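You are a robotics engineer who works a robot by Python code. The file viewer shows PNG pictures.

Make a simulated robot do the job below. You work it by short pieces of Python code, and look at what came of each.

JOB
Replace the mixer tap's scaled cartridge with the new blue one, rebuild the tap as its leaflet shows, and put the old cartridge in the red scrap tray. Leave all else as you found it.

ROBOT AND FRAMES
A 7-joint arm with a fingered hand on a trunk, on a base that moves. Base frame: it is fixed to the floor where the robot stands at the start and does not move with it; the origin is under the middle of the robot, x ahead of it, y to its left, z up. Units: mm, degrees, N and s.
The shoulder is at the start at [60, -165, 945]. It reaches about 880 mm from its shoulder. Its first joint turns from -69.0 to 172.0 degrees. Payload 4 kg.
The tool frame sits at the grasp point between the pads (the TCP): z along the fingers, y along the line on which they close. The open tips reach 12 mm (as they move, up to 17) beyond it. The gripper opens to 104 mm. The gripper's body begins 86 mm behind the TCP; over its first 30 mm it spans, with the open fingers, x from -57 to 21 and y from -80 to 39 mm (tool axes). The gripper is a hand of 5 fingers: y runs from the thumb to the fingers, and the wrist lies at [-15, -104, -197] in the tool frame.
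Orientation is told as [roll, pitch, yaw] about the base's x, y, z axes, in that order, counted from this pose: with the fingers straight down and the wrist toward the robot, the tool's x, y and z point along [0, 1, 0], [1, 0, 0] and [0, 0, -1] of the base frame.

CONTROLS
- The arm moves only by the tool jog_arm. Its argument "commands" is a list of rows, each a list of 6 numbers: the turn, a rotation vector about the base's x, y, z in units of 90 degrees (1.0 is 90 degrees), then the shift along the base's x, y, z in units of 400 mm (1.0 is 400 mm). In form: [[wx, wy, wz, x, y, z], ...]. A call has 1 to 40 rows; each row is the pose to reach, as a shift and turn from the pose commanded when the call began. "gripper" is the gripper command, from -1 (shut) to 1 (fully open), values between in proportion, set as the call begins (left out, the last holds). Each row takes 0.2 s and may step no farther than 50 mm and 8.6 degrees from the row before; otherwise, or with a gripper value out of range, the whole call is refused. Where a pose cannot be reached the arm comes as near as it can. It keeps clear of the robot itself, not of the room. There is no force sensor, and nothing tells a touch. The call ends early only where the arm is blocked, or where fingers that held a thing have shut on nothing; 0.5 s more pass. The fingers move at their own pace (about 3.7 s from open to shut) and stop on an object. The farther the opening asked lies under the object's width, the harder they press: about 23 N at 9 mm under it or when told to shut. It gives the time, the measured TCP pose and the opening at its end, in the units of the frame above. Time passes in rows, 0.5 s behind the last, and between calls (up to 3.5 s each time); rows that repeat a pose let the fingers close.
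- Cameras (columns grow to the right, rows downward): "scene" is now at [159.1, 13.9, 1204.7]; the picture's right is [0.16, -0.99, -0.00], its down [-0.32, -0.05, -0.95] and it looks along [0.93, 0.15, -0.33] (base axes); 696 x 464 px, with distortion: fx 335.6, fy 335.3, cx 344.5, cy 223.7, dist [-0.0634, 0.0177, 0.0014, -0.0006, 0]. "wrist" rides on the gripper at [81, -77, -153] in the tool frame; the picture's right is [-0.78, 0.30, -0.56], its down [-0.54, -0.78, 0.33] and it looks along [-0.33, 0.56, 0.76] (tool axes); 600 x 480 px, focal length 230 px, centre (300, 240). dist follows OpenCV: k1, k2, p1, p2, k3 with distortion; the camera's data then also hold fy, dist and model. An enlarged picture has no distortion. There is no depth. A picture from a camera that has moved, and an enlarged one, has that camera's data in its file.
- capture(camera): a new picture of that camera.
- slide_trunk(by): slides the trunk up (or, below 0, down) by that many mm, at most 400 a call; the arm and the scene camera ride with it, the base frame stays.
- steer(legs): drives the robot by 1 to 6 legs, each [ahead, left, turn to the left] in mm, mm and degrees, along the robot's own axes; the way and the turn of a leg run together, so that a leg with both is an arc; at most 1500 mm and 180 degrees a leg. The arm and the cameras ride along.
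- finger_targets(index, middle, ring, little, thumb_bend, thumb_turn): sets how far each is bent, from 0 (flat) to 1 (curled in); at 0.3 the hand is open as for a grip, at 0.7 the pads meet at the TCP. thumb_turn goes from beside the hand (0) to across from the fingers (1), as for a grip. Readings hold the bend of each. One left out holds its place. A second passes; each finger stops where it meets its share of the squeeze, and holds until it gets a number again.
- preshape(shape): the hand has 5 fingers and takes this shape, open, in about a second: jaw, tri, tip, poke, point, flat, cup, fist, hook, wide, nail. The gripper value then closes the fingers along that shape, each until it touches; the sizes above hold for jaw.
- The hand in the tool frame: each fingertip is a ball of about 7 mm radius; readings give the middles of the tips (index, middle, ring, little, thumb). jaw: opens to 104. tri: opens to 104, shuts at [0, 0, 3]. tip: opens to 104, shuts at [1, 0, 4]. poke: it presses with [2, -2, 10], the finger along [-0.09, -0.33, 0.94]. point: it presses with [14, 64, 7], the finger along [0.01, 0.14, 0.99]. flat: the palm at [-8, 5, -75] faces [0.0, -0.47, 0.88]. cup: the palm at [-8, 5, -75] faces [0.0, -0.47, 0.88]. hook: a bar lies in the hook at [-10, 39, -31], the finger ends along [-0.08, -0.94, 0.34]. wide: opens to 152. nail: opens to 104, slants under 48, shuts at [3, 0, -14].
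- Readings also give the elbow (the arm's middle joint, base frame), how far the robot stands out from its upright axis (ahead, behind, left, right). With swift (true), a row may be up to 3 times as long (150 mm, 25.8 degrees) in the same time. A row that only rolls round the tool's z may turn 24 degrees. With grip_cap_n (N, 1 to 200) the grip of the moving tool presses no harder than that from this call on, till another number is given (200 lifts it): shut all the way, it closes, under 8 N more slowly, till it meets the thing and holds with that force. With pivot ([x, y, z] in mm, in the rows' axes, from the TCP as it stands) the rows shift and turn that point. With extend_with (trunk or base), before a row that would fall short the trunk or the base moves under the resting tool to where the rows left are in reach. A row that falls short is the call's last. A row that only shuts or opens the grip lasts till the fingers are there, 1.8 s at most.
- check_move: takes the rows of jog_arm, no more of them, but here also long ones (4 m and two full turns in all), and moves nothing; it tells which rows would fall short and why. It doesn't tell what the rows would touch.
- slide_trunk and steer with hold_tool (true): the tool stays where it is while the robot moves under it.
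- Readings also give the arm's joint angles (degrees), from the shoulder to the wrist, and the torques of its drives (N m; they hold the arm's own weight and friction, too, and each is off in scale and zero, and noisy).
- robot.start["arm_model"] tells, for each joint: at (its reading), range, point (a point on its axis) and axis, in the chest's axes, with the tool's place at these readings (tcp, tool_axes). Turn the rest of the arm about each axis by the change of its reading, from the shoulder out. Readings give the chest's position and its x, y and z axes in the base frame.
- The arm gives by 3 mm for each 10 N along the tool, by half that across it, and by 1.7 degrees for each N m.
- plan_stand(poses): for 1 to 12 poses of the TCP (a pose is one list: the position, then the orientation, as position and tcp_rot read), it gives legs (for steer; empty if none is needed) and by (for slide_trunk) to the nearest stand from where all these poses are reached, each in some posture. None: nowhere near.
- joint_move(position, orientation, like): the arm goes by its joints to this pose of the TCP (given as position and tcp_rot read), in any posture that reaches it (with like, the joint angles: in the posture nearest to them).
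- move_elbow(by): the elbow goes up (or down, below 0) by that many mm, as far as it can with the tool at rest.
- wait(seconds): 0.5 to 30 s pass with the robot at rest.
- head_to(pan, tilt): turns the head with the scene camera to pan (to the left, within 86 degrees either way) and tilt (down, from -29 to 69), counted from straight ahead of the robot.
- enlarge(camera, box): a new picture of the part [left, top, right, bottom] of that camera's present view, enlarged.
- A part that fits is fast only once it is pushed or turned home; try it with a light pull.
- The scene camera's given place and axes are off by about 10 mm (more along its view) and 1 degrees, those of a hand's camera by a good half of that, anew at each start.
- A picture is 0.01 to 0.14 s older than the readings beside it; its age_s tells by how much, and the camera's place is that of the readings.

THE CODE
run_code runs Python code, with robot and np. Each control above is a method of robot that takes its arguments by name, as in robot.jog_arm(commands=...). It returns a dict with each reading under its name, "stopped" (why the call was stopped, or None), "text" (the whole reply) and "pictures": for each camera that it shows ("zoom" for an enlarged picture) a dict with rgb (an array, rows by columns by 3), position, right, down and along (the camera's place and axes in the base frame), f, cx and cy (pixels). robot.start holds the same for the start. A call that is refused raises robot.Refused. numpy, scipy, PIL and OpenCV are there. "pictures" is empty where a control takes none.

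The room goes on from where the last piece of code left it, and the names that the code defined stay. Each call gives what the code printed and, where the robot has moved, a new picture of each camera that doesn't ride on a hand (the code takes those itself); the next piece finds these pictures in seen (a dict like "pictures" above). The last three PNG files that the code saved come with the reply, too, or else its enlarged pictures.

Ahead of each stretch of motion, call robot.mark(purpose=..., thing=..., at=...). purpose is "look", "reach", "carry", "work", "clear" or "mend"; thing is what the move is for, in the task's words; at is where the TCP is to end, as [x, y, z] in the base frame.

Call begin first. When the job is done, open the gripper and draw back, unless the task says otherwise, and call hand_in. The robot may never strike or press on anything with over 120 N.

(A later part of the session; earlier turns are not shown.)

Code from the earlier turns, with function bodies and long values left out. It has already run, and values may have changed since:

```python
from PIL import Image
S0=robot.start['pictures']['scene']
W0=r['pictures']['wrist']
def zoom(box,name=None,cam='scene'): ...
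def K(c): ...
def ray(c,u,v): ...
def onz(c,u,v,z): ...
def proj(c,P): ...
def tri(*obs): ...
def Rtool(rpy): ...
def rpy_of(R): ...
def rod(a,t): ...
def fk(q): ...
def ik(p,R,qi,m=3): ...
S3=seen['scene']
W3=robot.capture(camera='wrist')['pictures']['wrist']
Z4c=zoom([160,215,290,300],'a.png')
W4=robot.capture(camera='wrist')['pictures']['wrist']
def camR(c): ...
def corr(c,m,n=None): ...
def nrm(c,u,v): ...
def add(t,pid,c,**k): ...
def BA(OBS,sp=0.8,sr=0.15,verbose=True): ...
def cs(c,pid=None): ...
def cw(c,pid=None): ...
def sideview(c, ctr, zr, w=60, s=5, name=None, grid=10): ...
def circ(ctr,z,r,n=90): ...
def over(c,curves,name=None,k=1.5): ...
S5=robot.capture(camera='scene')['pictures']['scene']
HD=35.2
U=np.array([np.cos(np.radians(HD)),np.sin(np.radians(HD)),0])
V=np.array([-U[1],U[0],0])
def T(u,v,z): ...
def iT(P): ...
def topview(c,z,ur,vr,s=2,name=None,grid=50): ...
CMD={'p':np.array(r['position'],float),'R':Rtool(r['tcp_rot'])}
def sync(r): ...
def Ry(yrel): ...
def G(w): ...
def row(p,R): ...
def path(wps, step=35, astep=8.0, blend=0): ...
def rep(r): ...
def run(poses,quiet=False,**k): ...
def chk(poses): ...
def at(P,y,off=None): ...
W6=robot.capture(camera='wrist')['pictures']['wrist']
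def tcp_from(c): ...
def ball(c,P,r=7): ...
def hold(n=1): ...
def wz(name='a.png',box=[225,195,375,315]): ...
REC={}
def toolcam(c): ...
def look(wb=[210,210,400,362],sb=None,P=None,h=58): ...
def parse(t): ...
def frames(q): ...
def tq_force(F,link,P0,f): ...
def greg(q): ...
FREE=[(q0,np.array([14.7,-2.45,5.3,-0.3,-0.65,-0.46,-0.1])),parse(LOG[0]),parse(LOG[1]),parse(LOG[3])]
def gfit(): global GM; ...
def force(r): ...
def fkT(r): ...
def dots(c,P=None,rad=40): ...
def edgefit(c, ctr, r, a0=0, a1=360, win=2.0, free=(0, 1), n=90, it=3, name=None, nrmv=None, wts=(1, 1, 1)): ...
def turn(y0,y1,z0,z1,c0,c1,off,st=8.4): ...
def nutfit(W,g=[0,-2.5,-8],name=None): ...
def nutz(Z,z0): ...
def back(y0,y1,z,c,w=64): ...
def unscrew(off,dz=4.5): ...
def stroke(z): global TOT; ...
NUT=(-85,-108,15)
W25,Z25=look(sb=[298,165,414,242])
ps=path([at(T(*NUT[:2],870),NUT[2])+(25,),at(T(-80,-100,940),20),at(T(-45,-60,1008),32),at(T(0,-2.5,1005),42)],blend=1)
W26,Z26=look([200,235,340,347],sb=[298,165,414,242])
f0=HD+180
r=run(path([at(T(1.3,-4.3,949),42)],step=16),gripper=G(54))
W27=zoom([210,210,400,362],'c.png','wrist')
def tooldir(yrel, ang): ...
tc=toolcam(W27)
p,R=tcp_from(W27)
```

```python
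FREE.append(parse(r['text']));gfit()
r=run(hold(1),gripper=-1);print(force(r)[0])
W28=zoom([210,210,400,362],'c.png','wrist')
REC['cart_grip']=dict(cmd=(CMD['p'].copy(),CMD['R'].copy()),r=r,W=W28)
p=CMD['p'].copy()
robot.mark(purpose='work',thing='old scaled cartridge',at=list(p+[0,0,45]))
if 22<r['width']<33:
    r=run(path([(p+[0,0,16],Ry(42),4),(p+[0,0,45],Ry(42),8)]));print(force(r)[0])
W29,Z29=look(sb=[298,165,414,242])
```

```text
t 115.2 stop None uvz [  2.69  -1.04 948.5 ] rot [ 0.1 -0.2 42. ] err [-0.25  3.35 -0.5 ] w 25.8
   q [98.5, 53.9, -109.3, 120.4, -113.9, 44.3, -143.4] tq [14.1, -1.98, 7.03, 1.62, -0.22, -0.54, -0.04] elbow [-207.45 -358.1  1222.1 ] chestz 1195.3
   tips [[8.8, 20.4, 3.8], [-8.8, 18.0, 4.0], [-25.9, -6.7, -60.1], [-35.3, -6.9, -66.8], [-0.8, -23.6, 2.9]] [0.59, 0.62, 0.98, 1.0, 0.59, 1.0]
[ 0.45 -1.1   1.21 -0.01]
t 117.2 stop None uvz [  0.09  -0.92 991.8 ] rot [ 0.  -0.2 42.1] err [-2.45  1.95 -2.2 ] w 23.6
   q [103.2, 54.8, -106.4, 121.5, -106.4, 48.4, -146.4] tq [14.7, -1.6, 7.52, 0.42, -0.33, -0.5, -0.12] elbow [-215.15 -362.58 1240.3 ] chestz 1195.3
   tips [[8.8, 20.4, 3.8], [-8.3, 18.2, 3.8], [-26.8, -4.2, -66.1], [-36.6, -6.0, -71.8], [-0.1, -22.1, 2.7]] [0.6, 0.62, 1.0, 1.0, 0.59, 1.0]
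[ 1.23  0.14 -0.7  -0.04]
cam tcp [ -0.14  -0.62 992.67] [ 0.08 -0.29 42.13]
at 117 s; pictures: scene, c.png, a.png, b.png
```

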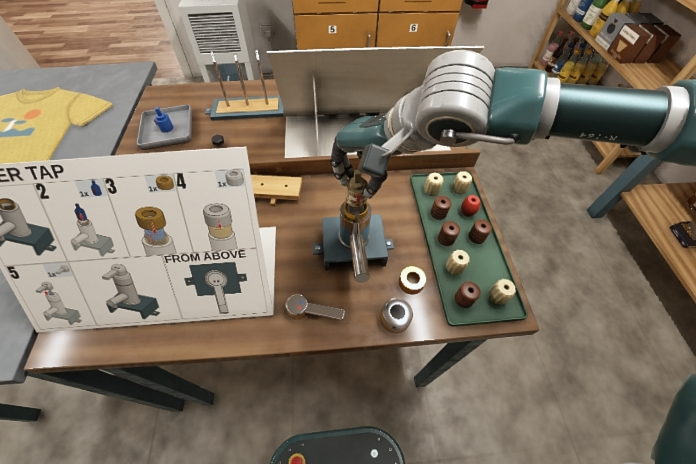

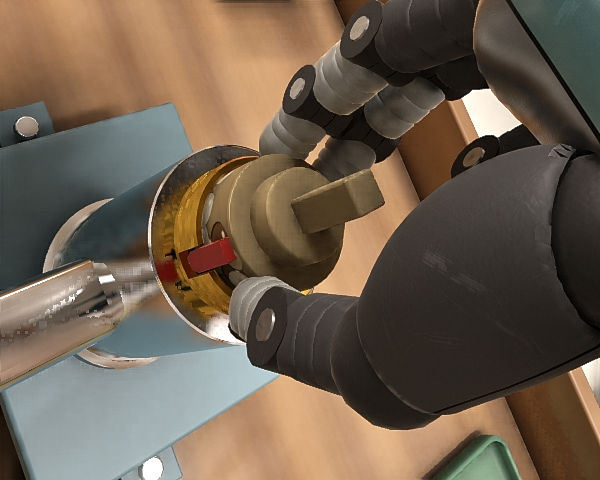

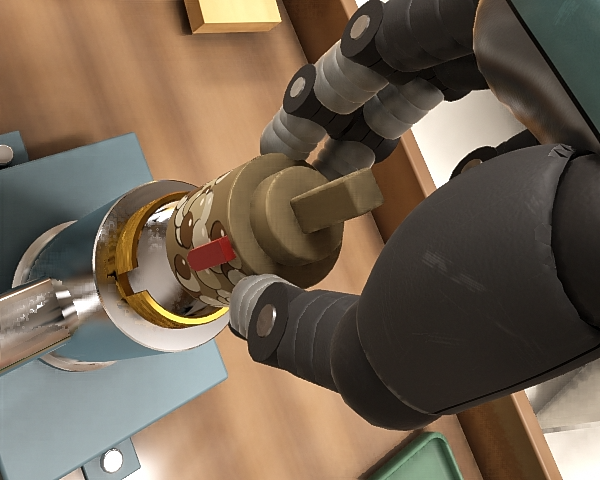

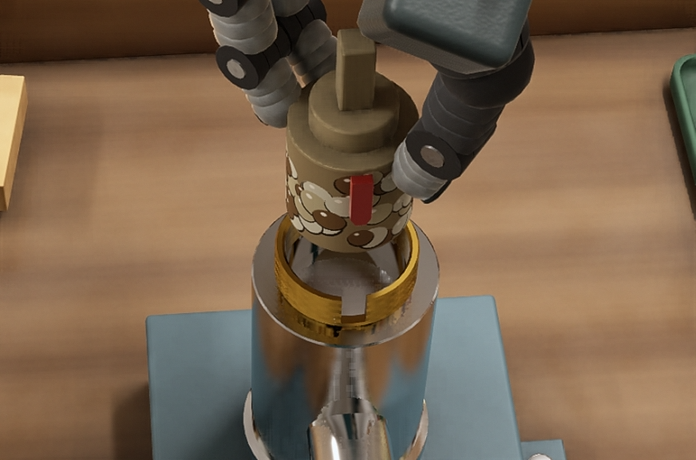

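```python
REC['cart_out']=dict(cmd=(CMD['p'].copy(),CMD['R'].copy()),r=r,W=W29,Z=Z29);FREE.append(parse(r['text']));gfit()
c=cs(Z29);print(edgefit(c,T(-2,-2,953),17.3,[(f0-50,f0+50)],win=4,free=(2,)))
print('bucket',iT(onz(cw(W3),325,430,0)),'grey thing',[iT(onz(cw(W3),250,455,z)) for z in (0,500,900)])
print('grey tri',iT(tri((cw(W3),250,455),(cw(W0),272,474))[0]))
print('base front',[iT(onz(cs(S5),345,427,z)) for z in (150,250)])
print('bench top corner',iT(tri((cs(S0),481,173),(cs(S3),421,107),(cw(W3),369,97))[0]))
ims=[]
for c in (cw(W3),cw(W4),cw(W6),cs(S3)):
    c=dict(c);im=topview(c,0,(-1300,1700),(-2000,700),0.18,None,500);ims.append(im)
Image.fromarray(np.vstack([np.hstack(ims[:2]),np.hstack(ims[2:])])).save('a.png')
```

```text
(array([815.12, 245.91, 956.99,  17.3 ]), 1.06)
bucket [-1345.42 -1060.73     0.  ] grey thing [array([-1240.27,  -552.88,     0.  ]), array([-995.06, -379.89,  500.  ]), array([-798.89, -241.49,  900.  ])]
grey tri [-1263.7   -572.91   -51.42]
base front [array([-284.39,   29.76,  150.  ]), array([-289.46,   31.6 ,  250.  ])]
bench top corner [  622.43 -1294.23   881.05]
at 117 s; pictures: a.png
```

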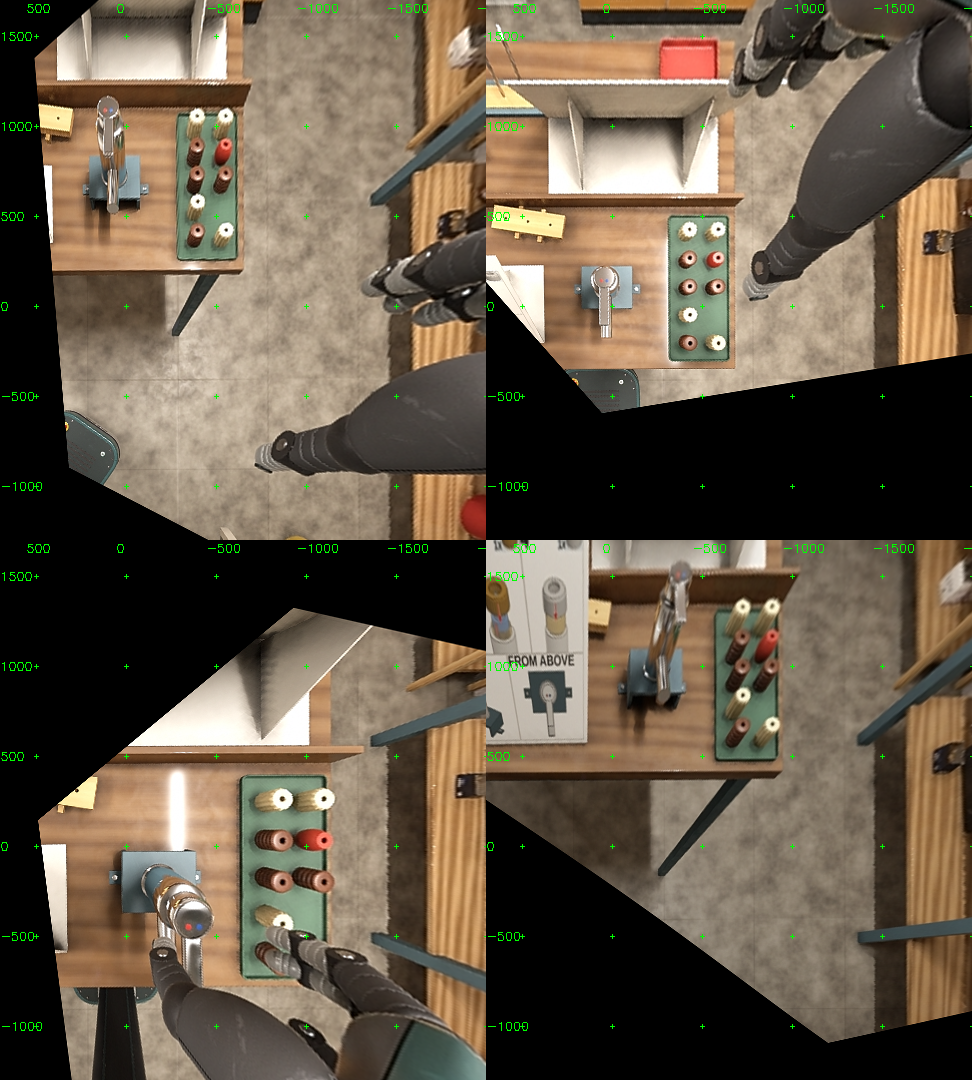

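```python
def base(r):
    x,y,h=r['robot x, y, heading'];u,v,_=iT(np.array([x,y,0]));return np.array([u,v,h-HD])
def legs(a,*bs):
    out=[]
    for b in bs:
        b=np.array(b,float);h=np.radians(a[2]);d=b[:2]-a[:2];d=np.array([np.cos(h)*d[0]+np.sin(h)*d[1],-np.sin(h)*d[0]+np.cos(h)*d[1]])
        dh=(b[2]-a[2]+180)%360-180;t=np.radians(dh)
        if abs(t)>1e-4: d=np.linalg.solve(np.array([[np.sin(t),np.cos(t)-1],[1-np.cos(t),np.sin(t)]])/t,d)
        out.append([float(d[0]),float(d[1]),float(dh)]);a=b
    return out
STAND_A=base(r);print(STAND_A)
robot.mark(purpose='carry',thing='old scaled cartridge',at=list(T(540,-204,845)))
r=run(path([at(T(-10,-20,1150),5)],step=35))
L=legs(base(r),(-540,-300,1.4),(-170,-690,90),(450,-700,90));print(L)
r=robot.steer(legs=L);print(r['text']);sync(r);print(base(r))
W30=robot.capture(camera='wrist')['pictures']['wrist'];Image.fromarray(W30['rgb']).save('a.png')
```

```text
[-492.56   61.59    1.4 ]
t 118.7 stop None uvz [ -12.73  -16.84 1152.4 ] rot [0.1 0.  5.1] err [-3.73  0.63  2.4 ] w 23.6
   q [123.4, 49.4, -98.1, 122.9, -97.5, 80.1, -108.8] tq [13.33, -3.35, 6.73, -1.99, -0.77, -0.22, -0.08] elbow [-222.68 -338.91 1324.7 ] chestz 1195.6
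   tips [[8.8, 20.4, 3.8], [-8.3, 18.2, 3.8], [-26.8, -4.2, -66.1], [-36.6, -6.0, -71.8], [-0.1, -22.1, 2.7]] [0.6, 0.62, 1.0, 1.0, 0.59, 1.0]
[[-56.256273001958796, -360.3254037622176, 0.0], [-22.92314891828715, -594.6944442175493, 88.60000000000002], [-9.999999999999963, -620.0, 0.0]]
time_s: 129.3
position: [1382.5, 414.9, 1152.4]
tcp_rot: [0.0, 0.0, 128.9]
width: 23.3
shape: tri
bend: [0.6, 0.62, 1.0, 1.0, 0.59, 1.0]
fingertips: [[7.9, 19.7, 3.9], [-8.9, 17.8, 3.6], [-26.8, -4.2, -66.1], [-36.6, -6.0, -71.8], [-0.1, -22.1, 2.7]]
joint angles: [123.4, 48.9, -98.1, 122.8, -97.5, 80.4, -108.2]
joint torques: [13.76, -3.22, 6.95, -1.98, -0.88, -0.23, -0.14]
elbow: [1765.4, 425.3, 1326.6]
trunk travel left (down, up): [-691.0, 219.0]
robot x, y, heading: [1581.8, -25.2, 125.9]
stands out: [535.0, 240.0, 240.0, 480.0]
chest position: [1587.8, -22.7, 1196.4]
chest axes: [[-0.5837, 0.812, -0.0023], [-0.812, -0.5837, 0.0033], [0.0014, 0.0038, 1.0]]
head pan, tilt: [-6.0, 54.9]
cut short: leg 2
[ 468.21 -665.48   90.7 ]
at 129 s; pictures: scene, a.png
```

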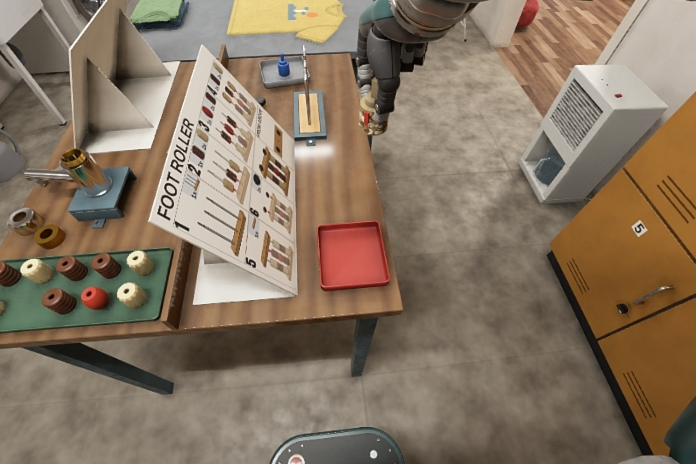

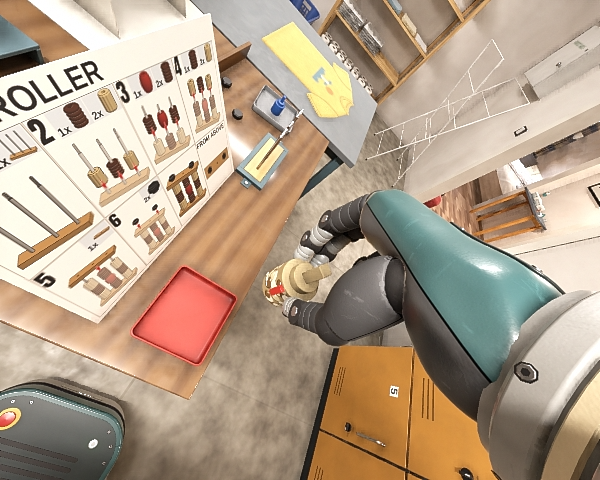

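```python
print(r['stopped'],r.get('cut short'))
S30=seen['scene']
for a,b in (((318,225),(183,265)),((380,221),(238,297)),((390,284),(200,365)),((321,290),(131,332))):
    P,e=tri((cs(S30),*a),(cw(W30),*b));print(iT(P),e)
print('leaflet foot',iT(onz(cs(S30),297,296,800)),'corner',iT(onz(cs(S30),402,311,800)))
Z30=zoom([226,30,342,107],'a.png');W30c=zoom([230,65,330,145],'b.png','wrist')
print('locker',iT(onz(cs(S30),547,256,0)),iT(onz(cs(S30),645,460,0)),'heater',iT(onz(cs(S30),519,172,0)),iT(onz(cs(S30),540,207,0)),'grey table corner',iT(onz(cw(W30),377,104,800)),iT(onz(cw(W30),354,163,800)))
```

```text
None leg 2
[ 473.46 -135.71  824.09] [1.2, 1.2]
[ 603.04 -128.1   810.42] [2.2, 2.2]
[ 604.52 -266.82  798.53] [0.5, 0.5]
[ 472.96 -267.08  798.41] [0.9, 0.9]
leaflet foot [ 426.98 -275.81  800.  ] corner [ 616.5  -322.46  800.  ]
locker [1557.4   153.96    0.  ] [1558.94 -676.54    0.  ] heater [1639.54  705.83    0.  ] [1653.21  447.45    0.  ] grey table corner [ 750.45 1218.65  800.  ] [750.67 598.48 800.  ]
at 129 s; pictures: a.png, b.png
```

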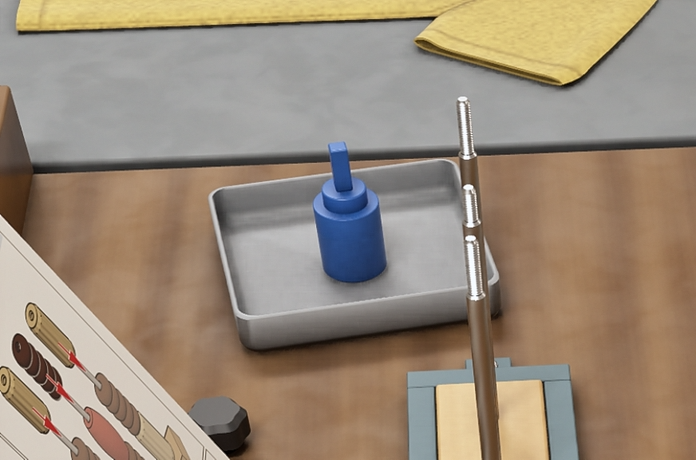

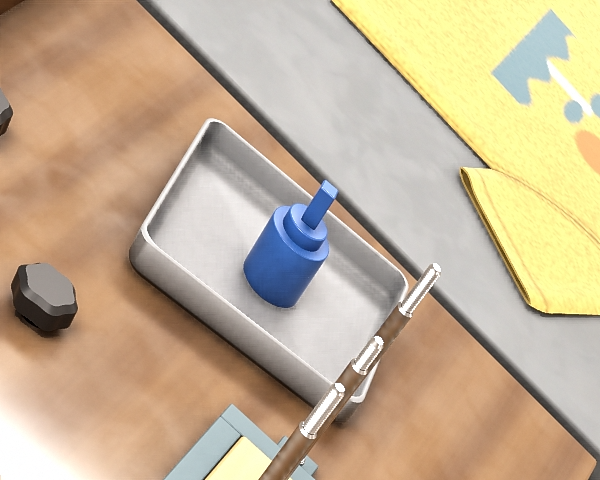

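```python
FREE.append(parse(r['text']));gfit()
ps=path([at(T(542,-200,960),93),at(T(540,-200,870),93),at(T(540,-200,843),93)+(7,)],step=40,blend=1)
chk(ps)
r=run(ps);print(force(r)[0])
W31,Z31=look()
```

```text
every row is in reach
fingertips at the last pose, as now bent (base frame): [[1353.0, 406.0, 839.0], [1368.0, 415.0, 839.0], [1395.0, 408.0, 909.0], [1404.0, 414.0, 914.0], [1386.0, 378.0, 840.0]]
t 132.1 stop None uvz [ 539.81 -200.53  842.2 ] rot [ 0.1  0.1 93.4] err [ 0.55 -0.24 -0.8 ] w 23.3
   q [88.3, 41.7, -119.1, 123.6, -149.4, 67.3, -80.0] tq [15.11, -0.57, 6.37, 2.34, -0.9, 0.16, -0.02] elbow [ 845.75 -341.58 1175.8 ] chestz 1194.9
   tips [[7.9, 19.7, 3.9], [-8.9, 17.8, 3.6], [-26.8, -4.2, -66.1], [-36.6, -6.0, -71.8], [-0.1, -22.1, 2.7]] [0.6, 0.62, 1.0, 1.0, 0.59, 1.0]
[-1.07 -0.08  0.93  0.02]
cam tcp [ 538.71 -199.5   840.33] [ 0.    0.19 93.36]
at 132 s; pictures: scene, a.png, b.png
```

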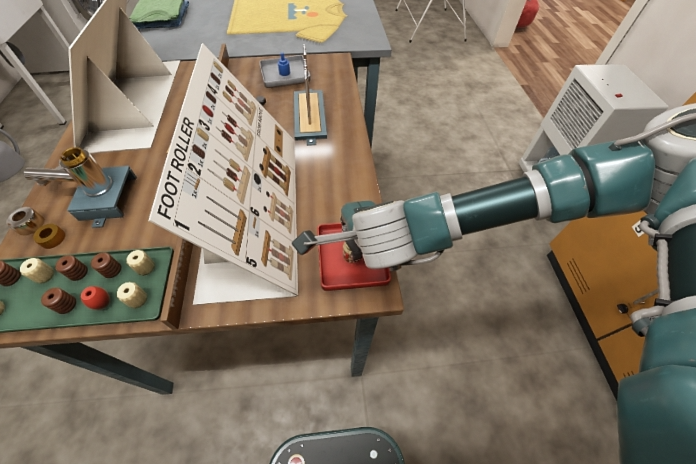

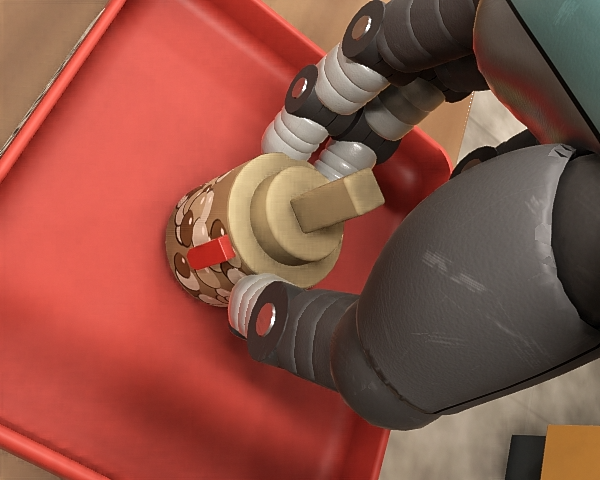

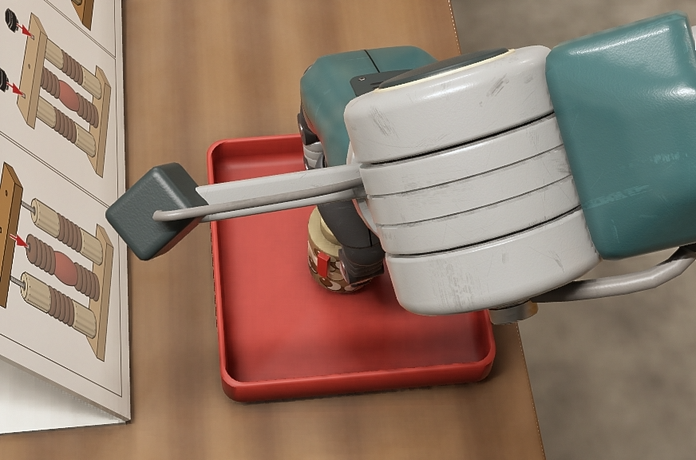

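```python
tc=toolcam(W31)
x,e=edgefit(tc,[0,-2,0],17.4,[(60,130),(190,250)],win=2,free=(0,1,2));print(x,e)
print(edgefit(tc,np.r_[x[:2],x[2]+39],17.4,[(-70,-50),(-30,10)],win=3,free=(2,),name='a.png'))
P,e=tri((cs(Z4c,'s4'),235,97),(cs(Z30),337,146),(cw(W30c),330,189));print('stem top',iT(P),e);NEW=P
q=np.array([iT(onz(cw(W30c),*a,P[2])) for a in ((327,180),(339,187),(333,198),(321,190))])
print([np.degrees(np.arctan2(*(q[i]-q[i-1])[1::-1])) for i in range(4)])
c=cs(Z4c,'s4');d=onz(c,235,97,P[2])
def keybox(P,ang,z0,z1,r0=17,r1=20.5,w=2.9):
    a=np.radians(ang);e1=np.array([np.cos(a),np.sin(a),0]);e2=np.array([-e1[1],e1[0],0])
    return np.array([np.r_[P[:2],z]+e1*r_+e2*s for z in (z0,z1) for r_ in (r0,r1) for s in (-w,w)])
for ang in (90,100,110,120,130): print(ang,proj(c,keybox(d,HD+ang,P[2]-33,P[2]-49))[[2,3,7]].ravel())
Image.fromarray(Z4c['rgb'][80:230,180:320]).resize((840,900),Image.BICUBIC).save('b.png')
print('rod',iT(tri((cs(Z30),463,98),(cw(W30c),436,268))[0]))
```

```text
[-0.49 -0.03  0.84 17.4 ] 0.13
(array([-0.49, -0.03, 33.75, 17.4 ]), 1.05)
stem top [397.37 461.58 870.69] [0.8, 1.1, 1.0]
[np.float64(97.42543915834733), np.float64(28.472598343416465), np.float64(-81.63430632512635), np.float64(-157.94975954999992)]
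90 [213.44 142.16 209.34 148.9  216.57 172.14]
100 [210.54 146.34 208.35 153.06 215.61 176.32]
110 [208.8  150.54 208.62 157.03 215.9  180.32]
120 [208.3  154.63 210.14 160.69 217.43 184.01]
130 [209.06 158.5  212.89 163.94 220.17 187.28]
rod [467.2  308.4  969.09]
at 132 s; pictures: a.png, b.png
```

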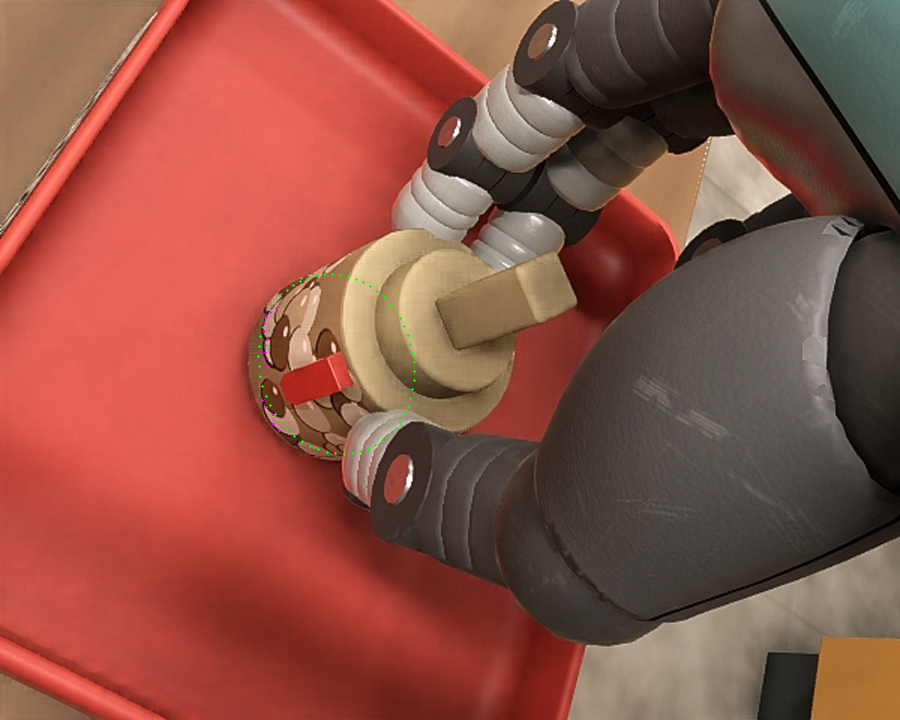

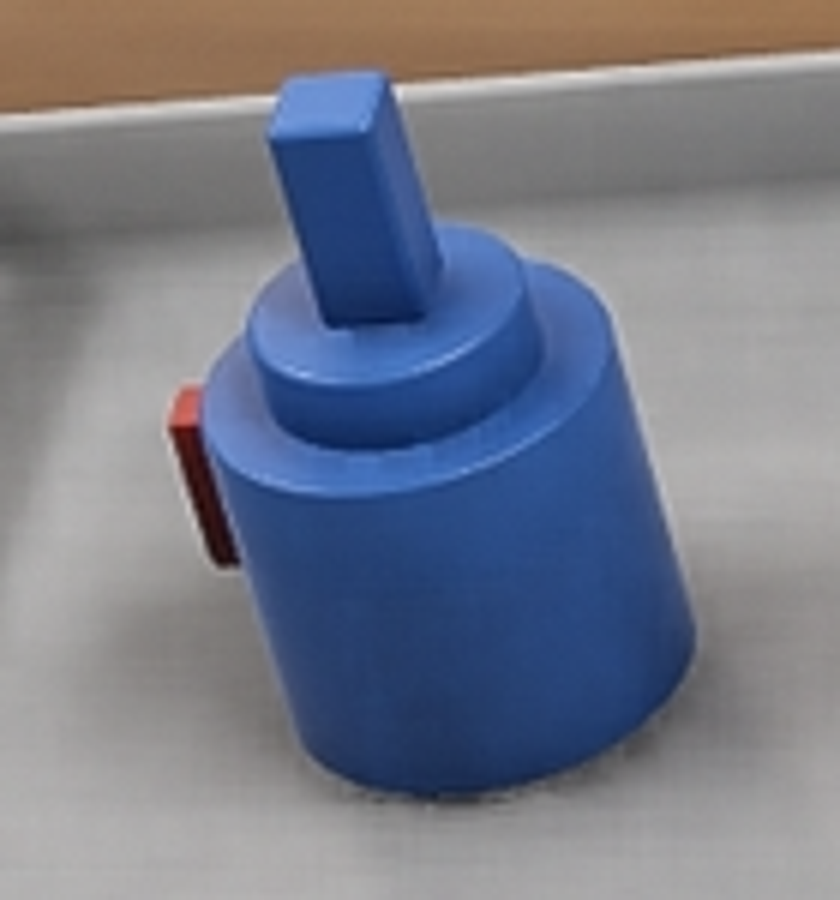

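```python
robot.mark(purpose='clear',thing='old scaled cartridge',at=list(T(540,-200,900)))
r=run(hold(1),gripper=G(60),quiet=True)
ps=path([at(T(540,-200,895),93)+(25,),at(T(560,-195,1000),45),at(T(615,-190,1070),-3)],blend=1)
chk(ps)
r=run(ps);FREE.append(parse(r['text']));gfit()
Z32=zoom([270,195,444,311],'b.png')
robot.mark(purpose='reach',thing='new blue cartridge',at=list(T(397,461,841)))
L=legs(base(r),(600,-680,90.7),(960,-310,180),(925,290,180));print(L)
r=robot.steer(legs=L);print(r['text']);sync(r);print(base(r))
W33=robot.capture(camera='wrist')['pictures']['wrist'];Image.fromarray(W33['rgb']).save('a.png')
```

```text
every row is in reach
fingertips at the last pose, as now bent (base frame): [[1454.0, 474.0, 1066.0], [1464.0, 459.0, 1066.0], [1436.0, 423.0, 1126.0], [1441.0, 411.0, 1133.0], [1396.0, 427.0, 1067.0]]
t 137.4 stop None uvz [ 614.   -192.17 1068.8 ] rot [-0.1  0.  -2.9] err [ 0.7  -2.77 -1.2 ] w 61.2
   q [124.1, 27.9, -120.2, 105.4, -76.6, 106.3, -21.3] tq [15.87, -1.8, 5.19, -1.93, -0.3, 0.8, 0.0] elbow [ 778.36 -344.82 1360.8 ] chestz 1196.4
   tips [[9.0, 37.8, 3.8], [-8.9, 37.4, 4.4], [-24.9, -6.2, -54.8], [-37.4, -9.3, -62.5], [-0.1, -38.0, 3.0]] [0.47, 0.47, 0.95, 0.96, 0.46, 1.0]
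[[-16.08581296444845, -131.8804276281033, 0.0], [4.344291610500511, -572.4257410826028, 89.30000000000001], [35.00000000000007, -600.0, 0.0]]
time_s: 146.5
position: [918.4, 868.1, 1068.9]
tcp_rot: [-0.3, -0.1, 122.2]
width: 61.2
shape: tri
bend: [0.47, 0.47, 0.95, 0.96, 0.46, 1.0]
fingertips: [[9.0, 37.8, 3.8], [-8.9, 37.4, 4.4], [-24.9, -6.2, -54.8], [-37.4, -9.3, -62.5], [-0.1, -38.0, 3.0]]
joint angles: [124.0, 27.6, -120.2, 105.2, -76.5, 106.5, -21.3]
joint torques: [16.29, -1.31, 5.65, -1.1, -0.41, 0.73, -0.1]
elbow: [952.8, 1093.5, 1358.0]
trunk travel left (down, up): [-690.0, 220.0]
robot x, y, heading: [1396.1, 1029.1, -144.3]
stands out: [521.0, 240.0, 240.0, 385.0]
chest position: [1387.1, 1029.8, 1196.5]
chest axes: [[-0.8134, -0.5817, -0.0029], [0.5817, -0.8134, 0.0031], [-0.0041, 0.0008, 1.0]]
head pan, tilt: [-6.0, 54.9]
cut short: leg 2
[ 924.2   303.08 -179.5 ]
at 146 s; pictures: scene, b.png, a.png
```

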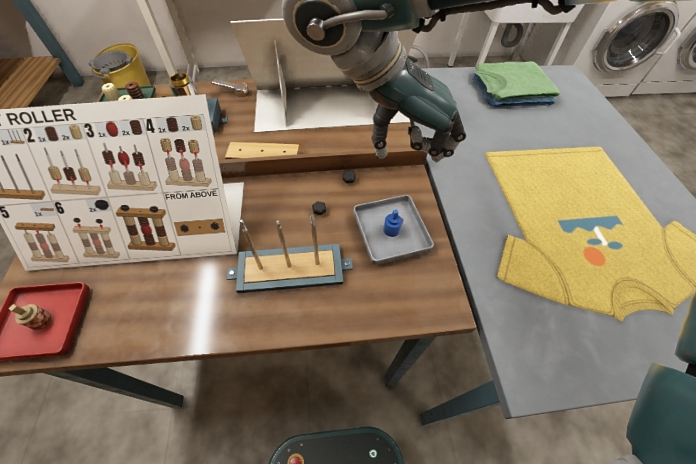

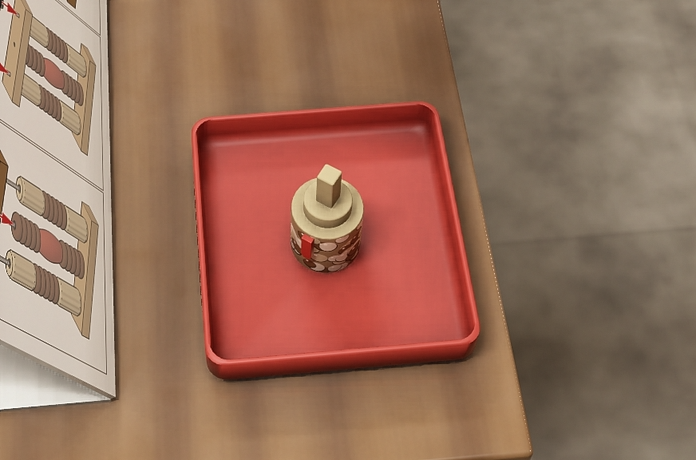

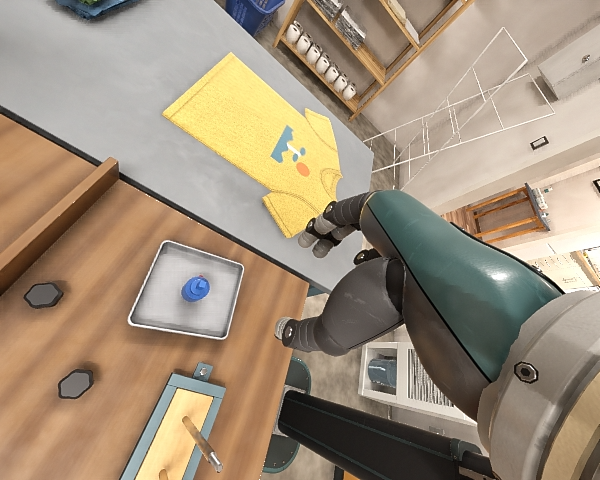

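```python
Z33=zoom([336,185,452,262],None);W33c=zoom([146,250,246,330],'c.png','wrist')
ps=path([at(T(397,460,930),-25),at(T(397,460,900),-40)],blend=1)
chk(ps+[at(T(397,460,840),-40),at(T(397,460,840),-55)])
r=run(ps,gripper=G(56));FREE.append(parse(r['text']));gfit()
W34,Z34=look([200,235,340,347],sb=[336,185,452,262])
```

```text
every row is in reach
fingertips at the last pose, as now bent (base frame): [[914.0, 850.0, 837.0], [908.0, 833.0, 837.0], [861.0, 833.0, 896.0], [855.0, 822.0, 903.0], [841.0, 867.0, 838.0]]
t 150.3 stop None uvz [398.93 460.56 898.7 ] rot [  0.4  -0.3 -39.9] err [ 1.21  1.07 -1.3 ] w 55.7
   q [98.3, 34.7, -123.8, 71.2, -37.8, 81.4, 60.6] tq [19.6, -0.58, 6.12, -0.12, 0.51, 0.36, -0.1] elbow [ 570.88  647.41 1226.2 ] chestz 1196.7
   tips [[9.5, 35.4, 4.5], [-8.9, 34.6, 3.0], [-24.9, -6.2, -54.8], [-37.4, -9.3, -62.5], [0.1, -36.2, 2.9]] [0.49, 0.49, 0.95, 0.96, 0.48, 1.0]
cam tcp [399.95 458.63 898.15] [  0.36  -0.13 -39.79]
at 150 s; pictures: scene, c.png, a.png, b.png
```

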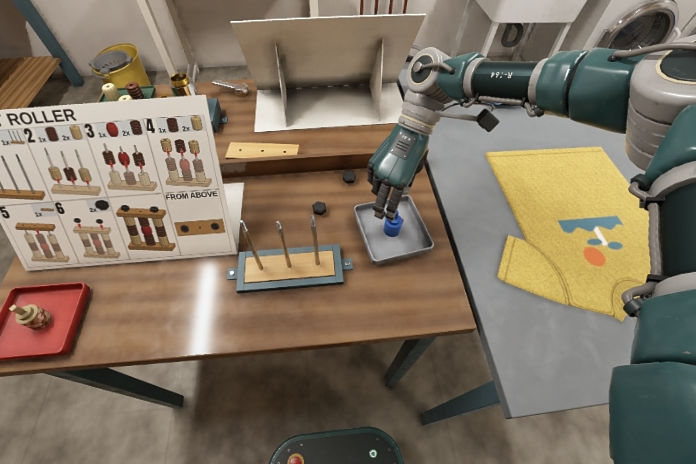

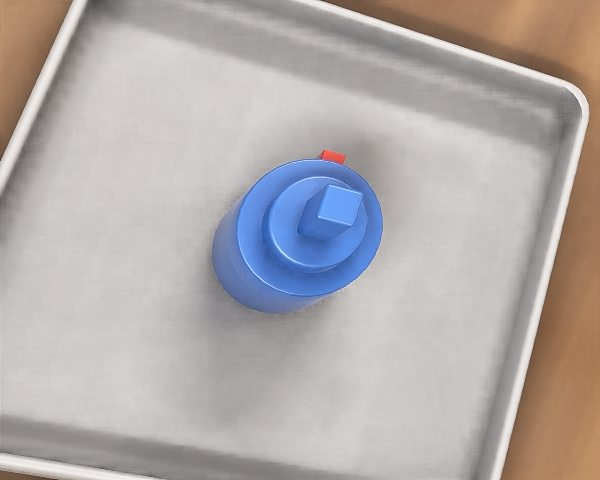

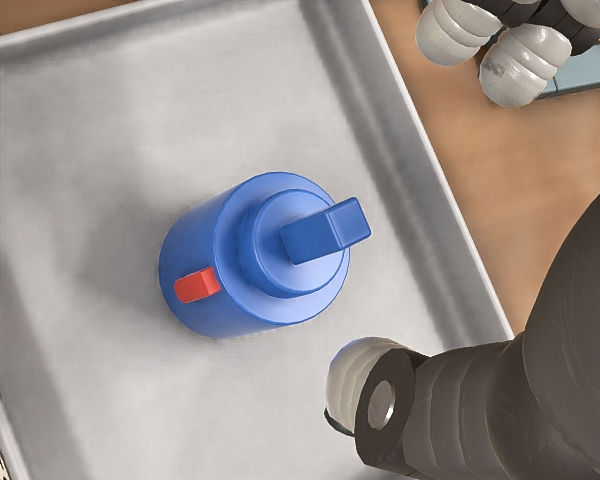

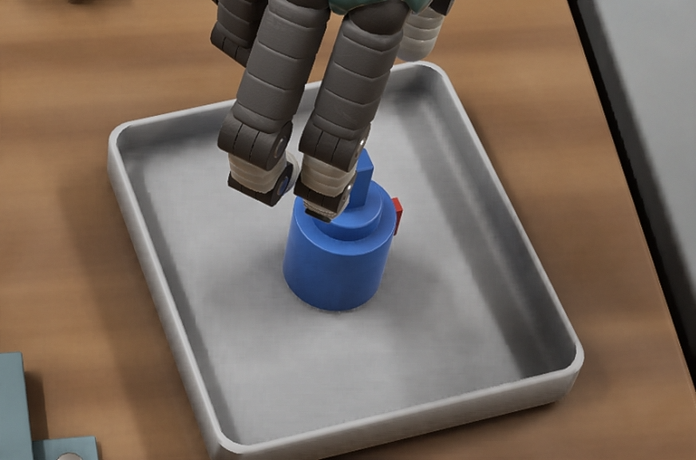

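```python
P,e=tri((cw(W34),351,222),(cw(W33c),340,205));print(iT(P),e)
tc=toolcam(W34)
x,e=edgefit(tc,[0,-2,57],17.3,[(80,130),(180,230),(-110,-70),(-20,30)],win=3,free=(0,1,2),name='a.png');print(x,e)
print('stem',onz(tc,351,222,x[2]-30));k=onz(tc,211,281,x[2]+3)-x[:3];print('key',k,np.degrees(np.arctan2(k[1],k[0])))
tc=toolcam(W26)
x0,e=edgefit(tc,[-3,0,55],17.3,[(80,130),(180,230),(-110,-70),(-20,30)],win=2,free=(0,1,2),name='b.png');print(x0,e)
print('stem',onz(tc,384,223,x0[2]-30));k=onz(tc,244,278,x0[2]+3)-x0[:3];print('key',k,np.degrees(np.arctan2(k[1],k[0])))
xw,e=edgefit(cw(W33c),T(397,461,840.5),17.3,[(HD-10,HD+80),(HD+120,HD+160),(HD+200,HD+330)],win=2,free=(0,1,2));print(iT(xw[:3]),e)
print(iT(CMD['p']))
```

```text
[399.07 462.47 871.32] [0.1, 0.1]
[ 1.89 -2.89 58.59 17.3 ] 0.08
stem [ 1.36 -2.57 28.59]
key [ 11.47 -14.27   3.  ] -51.215366547371055
[-2.35 -1.71 51.4  17.3 ] 0.12
stem [-2.43 -2.21 21.4 ]
key [ 11.4  -13.66   3.  ] -50.142317886528616
[397.85 460.18 841.45] 0.48
[397.32 460.38 900.  ]
at 150 s; pictures: a.png, b.png
```

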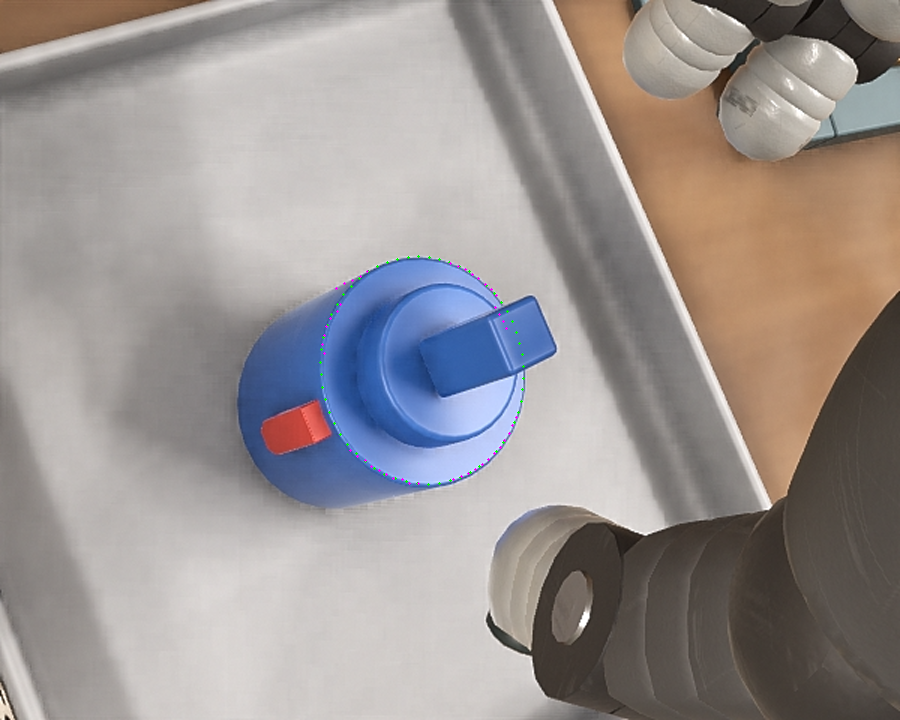

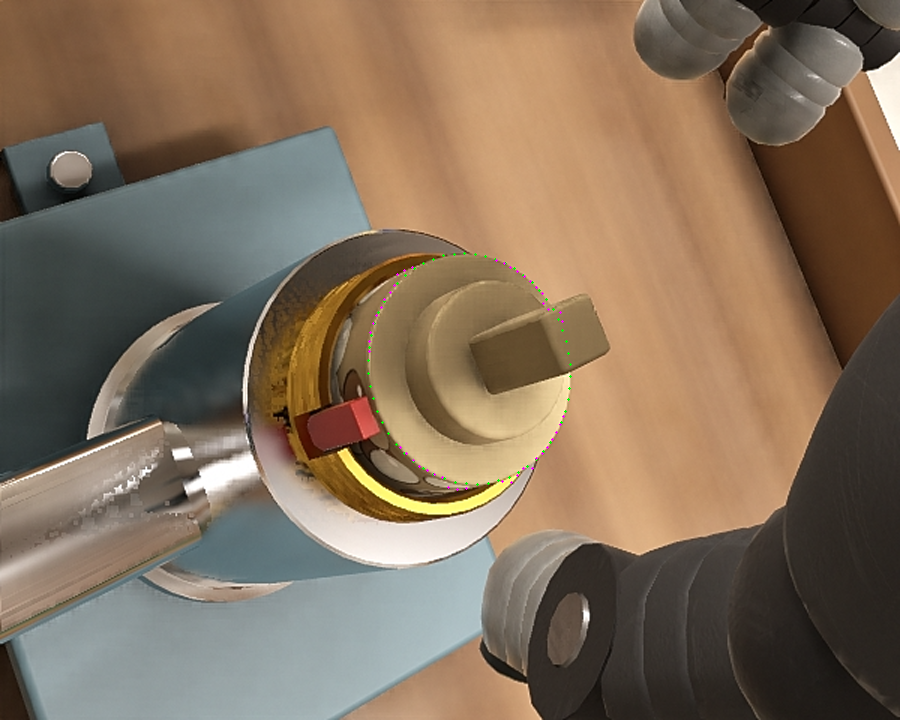

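```python
p=CMD['p']+CMD['R']@np.array([2.5,-2.4,57.5])
r=run(path([(p,Ry(-39))],step=15));print(force(r)[0])
W35,Z35=look(sb=[336,185,452,262])
def cartfit(W,g=[0,0,0],name=None,win=3): return edgefit(toolcam(W),g,17.3,[(70,120),(185,235),(-30,35)],win=win,free=(0,1,2),name=name)
print(cartfit(W35,name='c.png'),cartfit(W27,[0,-1,0],win=1.5))
```

```text
t 151.7 stop None uvz [397.66 462.92 841.9 ] rot [  0.1  -0.2 -38.8] err [ 0.99 -0.42 -0.6 ] w 55.7
   q [91.6, 32.7, -123.7, 66.4, -39.5, 78.8, 55.9] tq [20.01, 0.24, 5.93, 0.12, 0.51, 0.46, -0.04] elbow [ 562.42  634.9  1192.6 ] chestz 1196.7
   tips [[9.5, 35.4, 4.5], [-8.9, 34.6, 3.0], [-24.9, -6.2, -54.8], [-37.4, -9.3, -62.5], [0.1, -36.2, 2.9]] [0.49, 0.49, 0.95, 0.96, 0.48, 1.0]
[0.18 0.07 0.01 0.01]
cam tcp [399.54 463.31 841.68] [  0.01  -0.09 -38.74]
(array([ 1.44, -0.52, -0.33, 17.3 ]), 0.07) (array([ 0.68, -2.54, -2.68, 17.3 ]), 0.11)
at 152 s; pictures: scene, a.png, b.png, c.png
```

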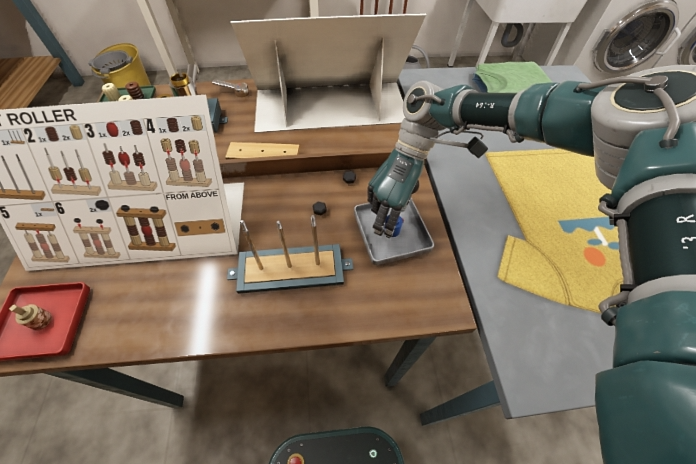

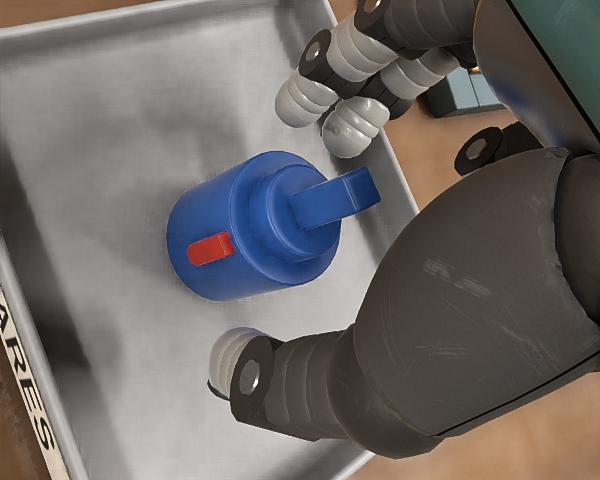

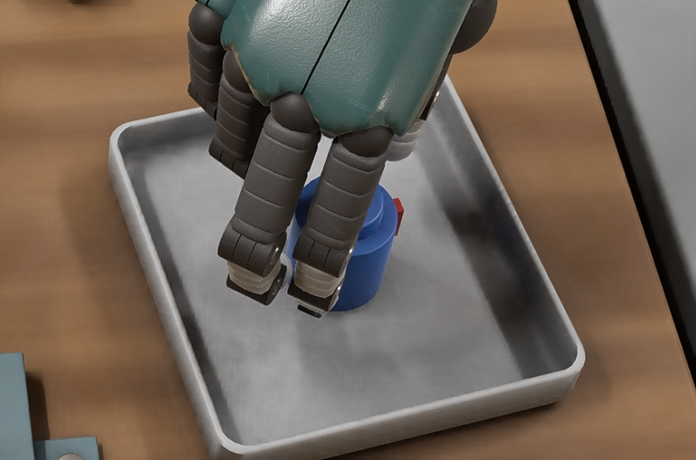

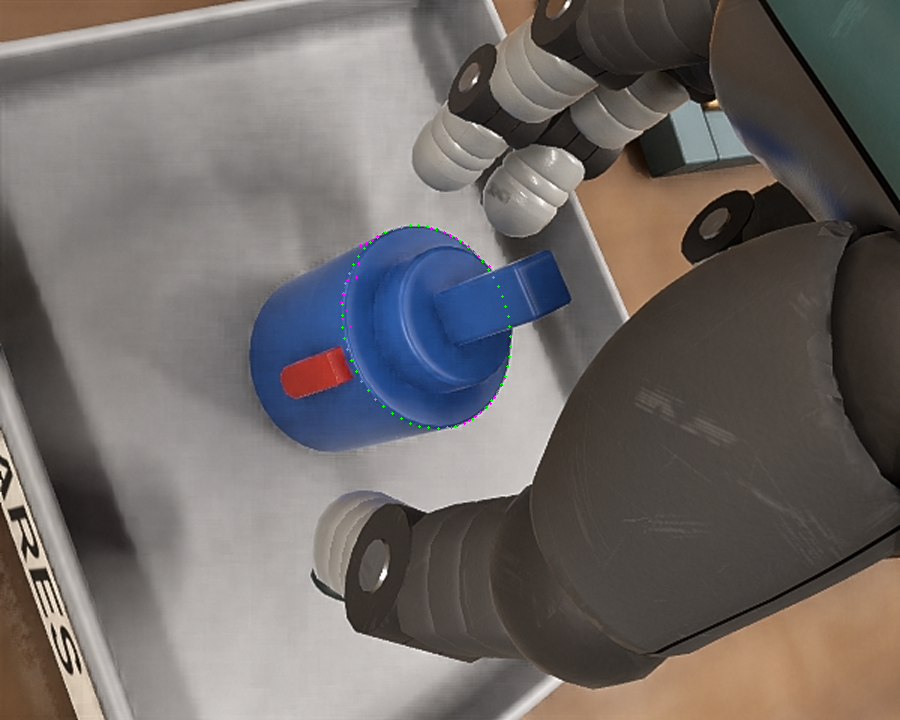

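```python
p=CMD['p']+CMD['R']@np.array([1.3,0,1.0])
r=run([(p,CMD['R'])]*7,gripper=-1);print(force(r)[0])
W36=zoom([210,210,400,362],'c.png','wrist');print(cartfit(W36))
if not 20<r['width']<30: r=run(hold(1),gripper=-1)
robot.mark(purpose='carry',thing='new blue cartridge',at=list(T(0,0,948)))
r=run(path([(p+[0,0,16],Ry(-39),8),(p+[0,0,60],Ry(-31),22)]));print(force(r)[0])
W37,Z37=look(sb=[336,170,452,247]);print(cartfit(W37))
```

```text
t 153.5 stop None uvz [398.94 465.08 840.8 ] rot [  0.1  -0.2 -38.8] err [ 0.71  0.78 -0.7 ] w 24.4
   q [91.6, 33.0, -123.8, 66.7, -39.6, 78.6, 55.8] tq [20.02, -0.5, 5.89, -0.12, 0.58, 0.53, -0.09] elbow [ 564.89  637.19 1191.8 ] chestz 1196.6
   tips [[9.8, 18.6, 4.2], [-9.3, 19.1, 4.6], [-24.0, -7.0, -59.5], [-36.1, -7.8, -65.0], [0.3, -23.1, 2.5]] [0.61, 0.61, 0.98, 0.99, 0.58, 1.0]
[ 0.07 -0.2  -0.3  -0.05]
(array([-0.18, -3.12, -1.84, 17.3 ]), 0.17)
t 154.8 stop None uvz [398.37 464.63 899.1 ] rot [  0.2   0.  -30.7] err [ 0.51  0.08 -2.4 ] w 22.7
   q [97.5, 33.2, -122.6, 69.2, -41.1, 86.5, 53.9] tq [19.23, -1.48, 5.95, -0.7, 0.56, 0.66, -0.08] elbow [ 566.5   640.34 1221.6 ] chestz 1196.6
   tips [[9.5, 19.1, 4.6], [-9.3, 19.1, 4.6], [-24.4, -3.6, -66.2], [-36.6, -6.5, -70.9], [0.0, -22.3, 3.2]] [0.6, 0.61, 1.0, 1.0, 0.58, 1.0]
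[ 0.58 -0.37  0.28 -0.05]
cam tcp [400.31 466.36 899.15] [  0.23   0.01 -30.61]
(array([-0.52, -2.57, -1.09, 17.3 ]), 0.19)
at 155 s; pictures: scene, c.png, a.png, b.png
```

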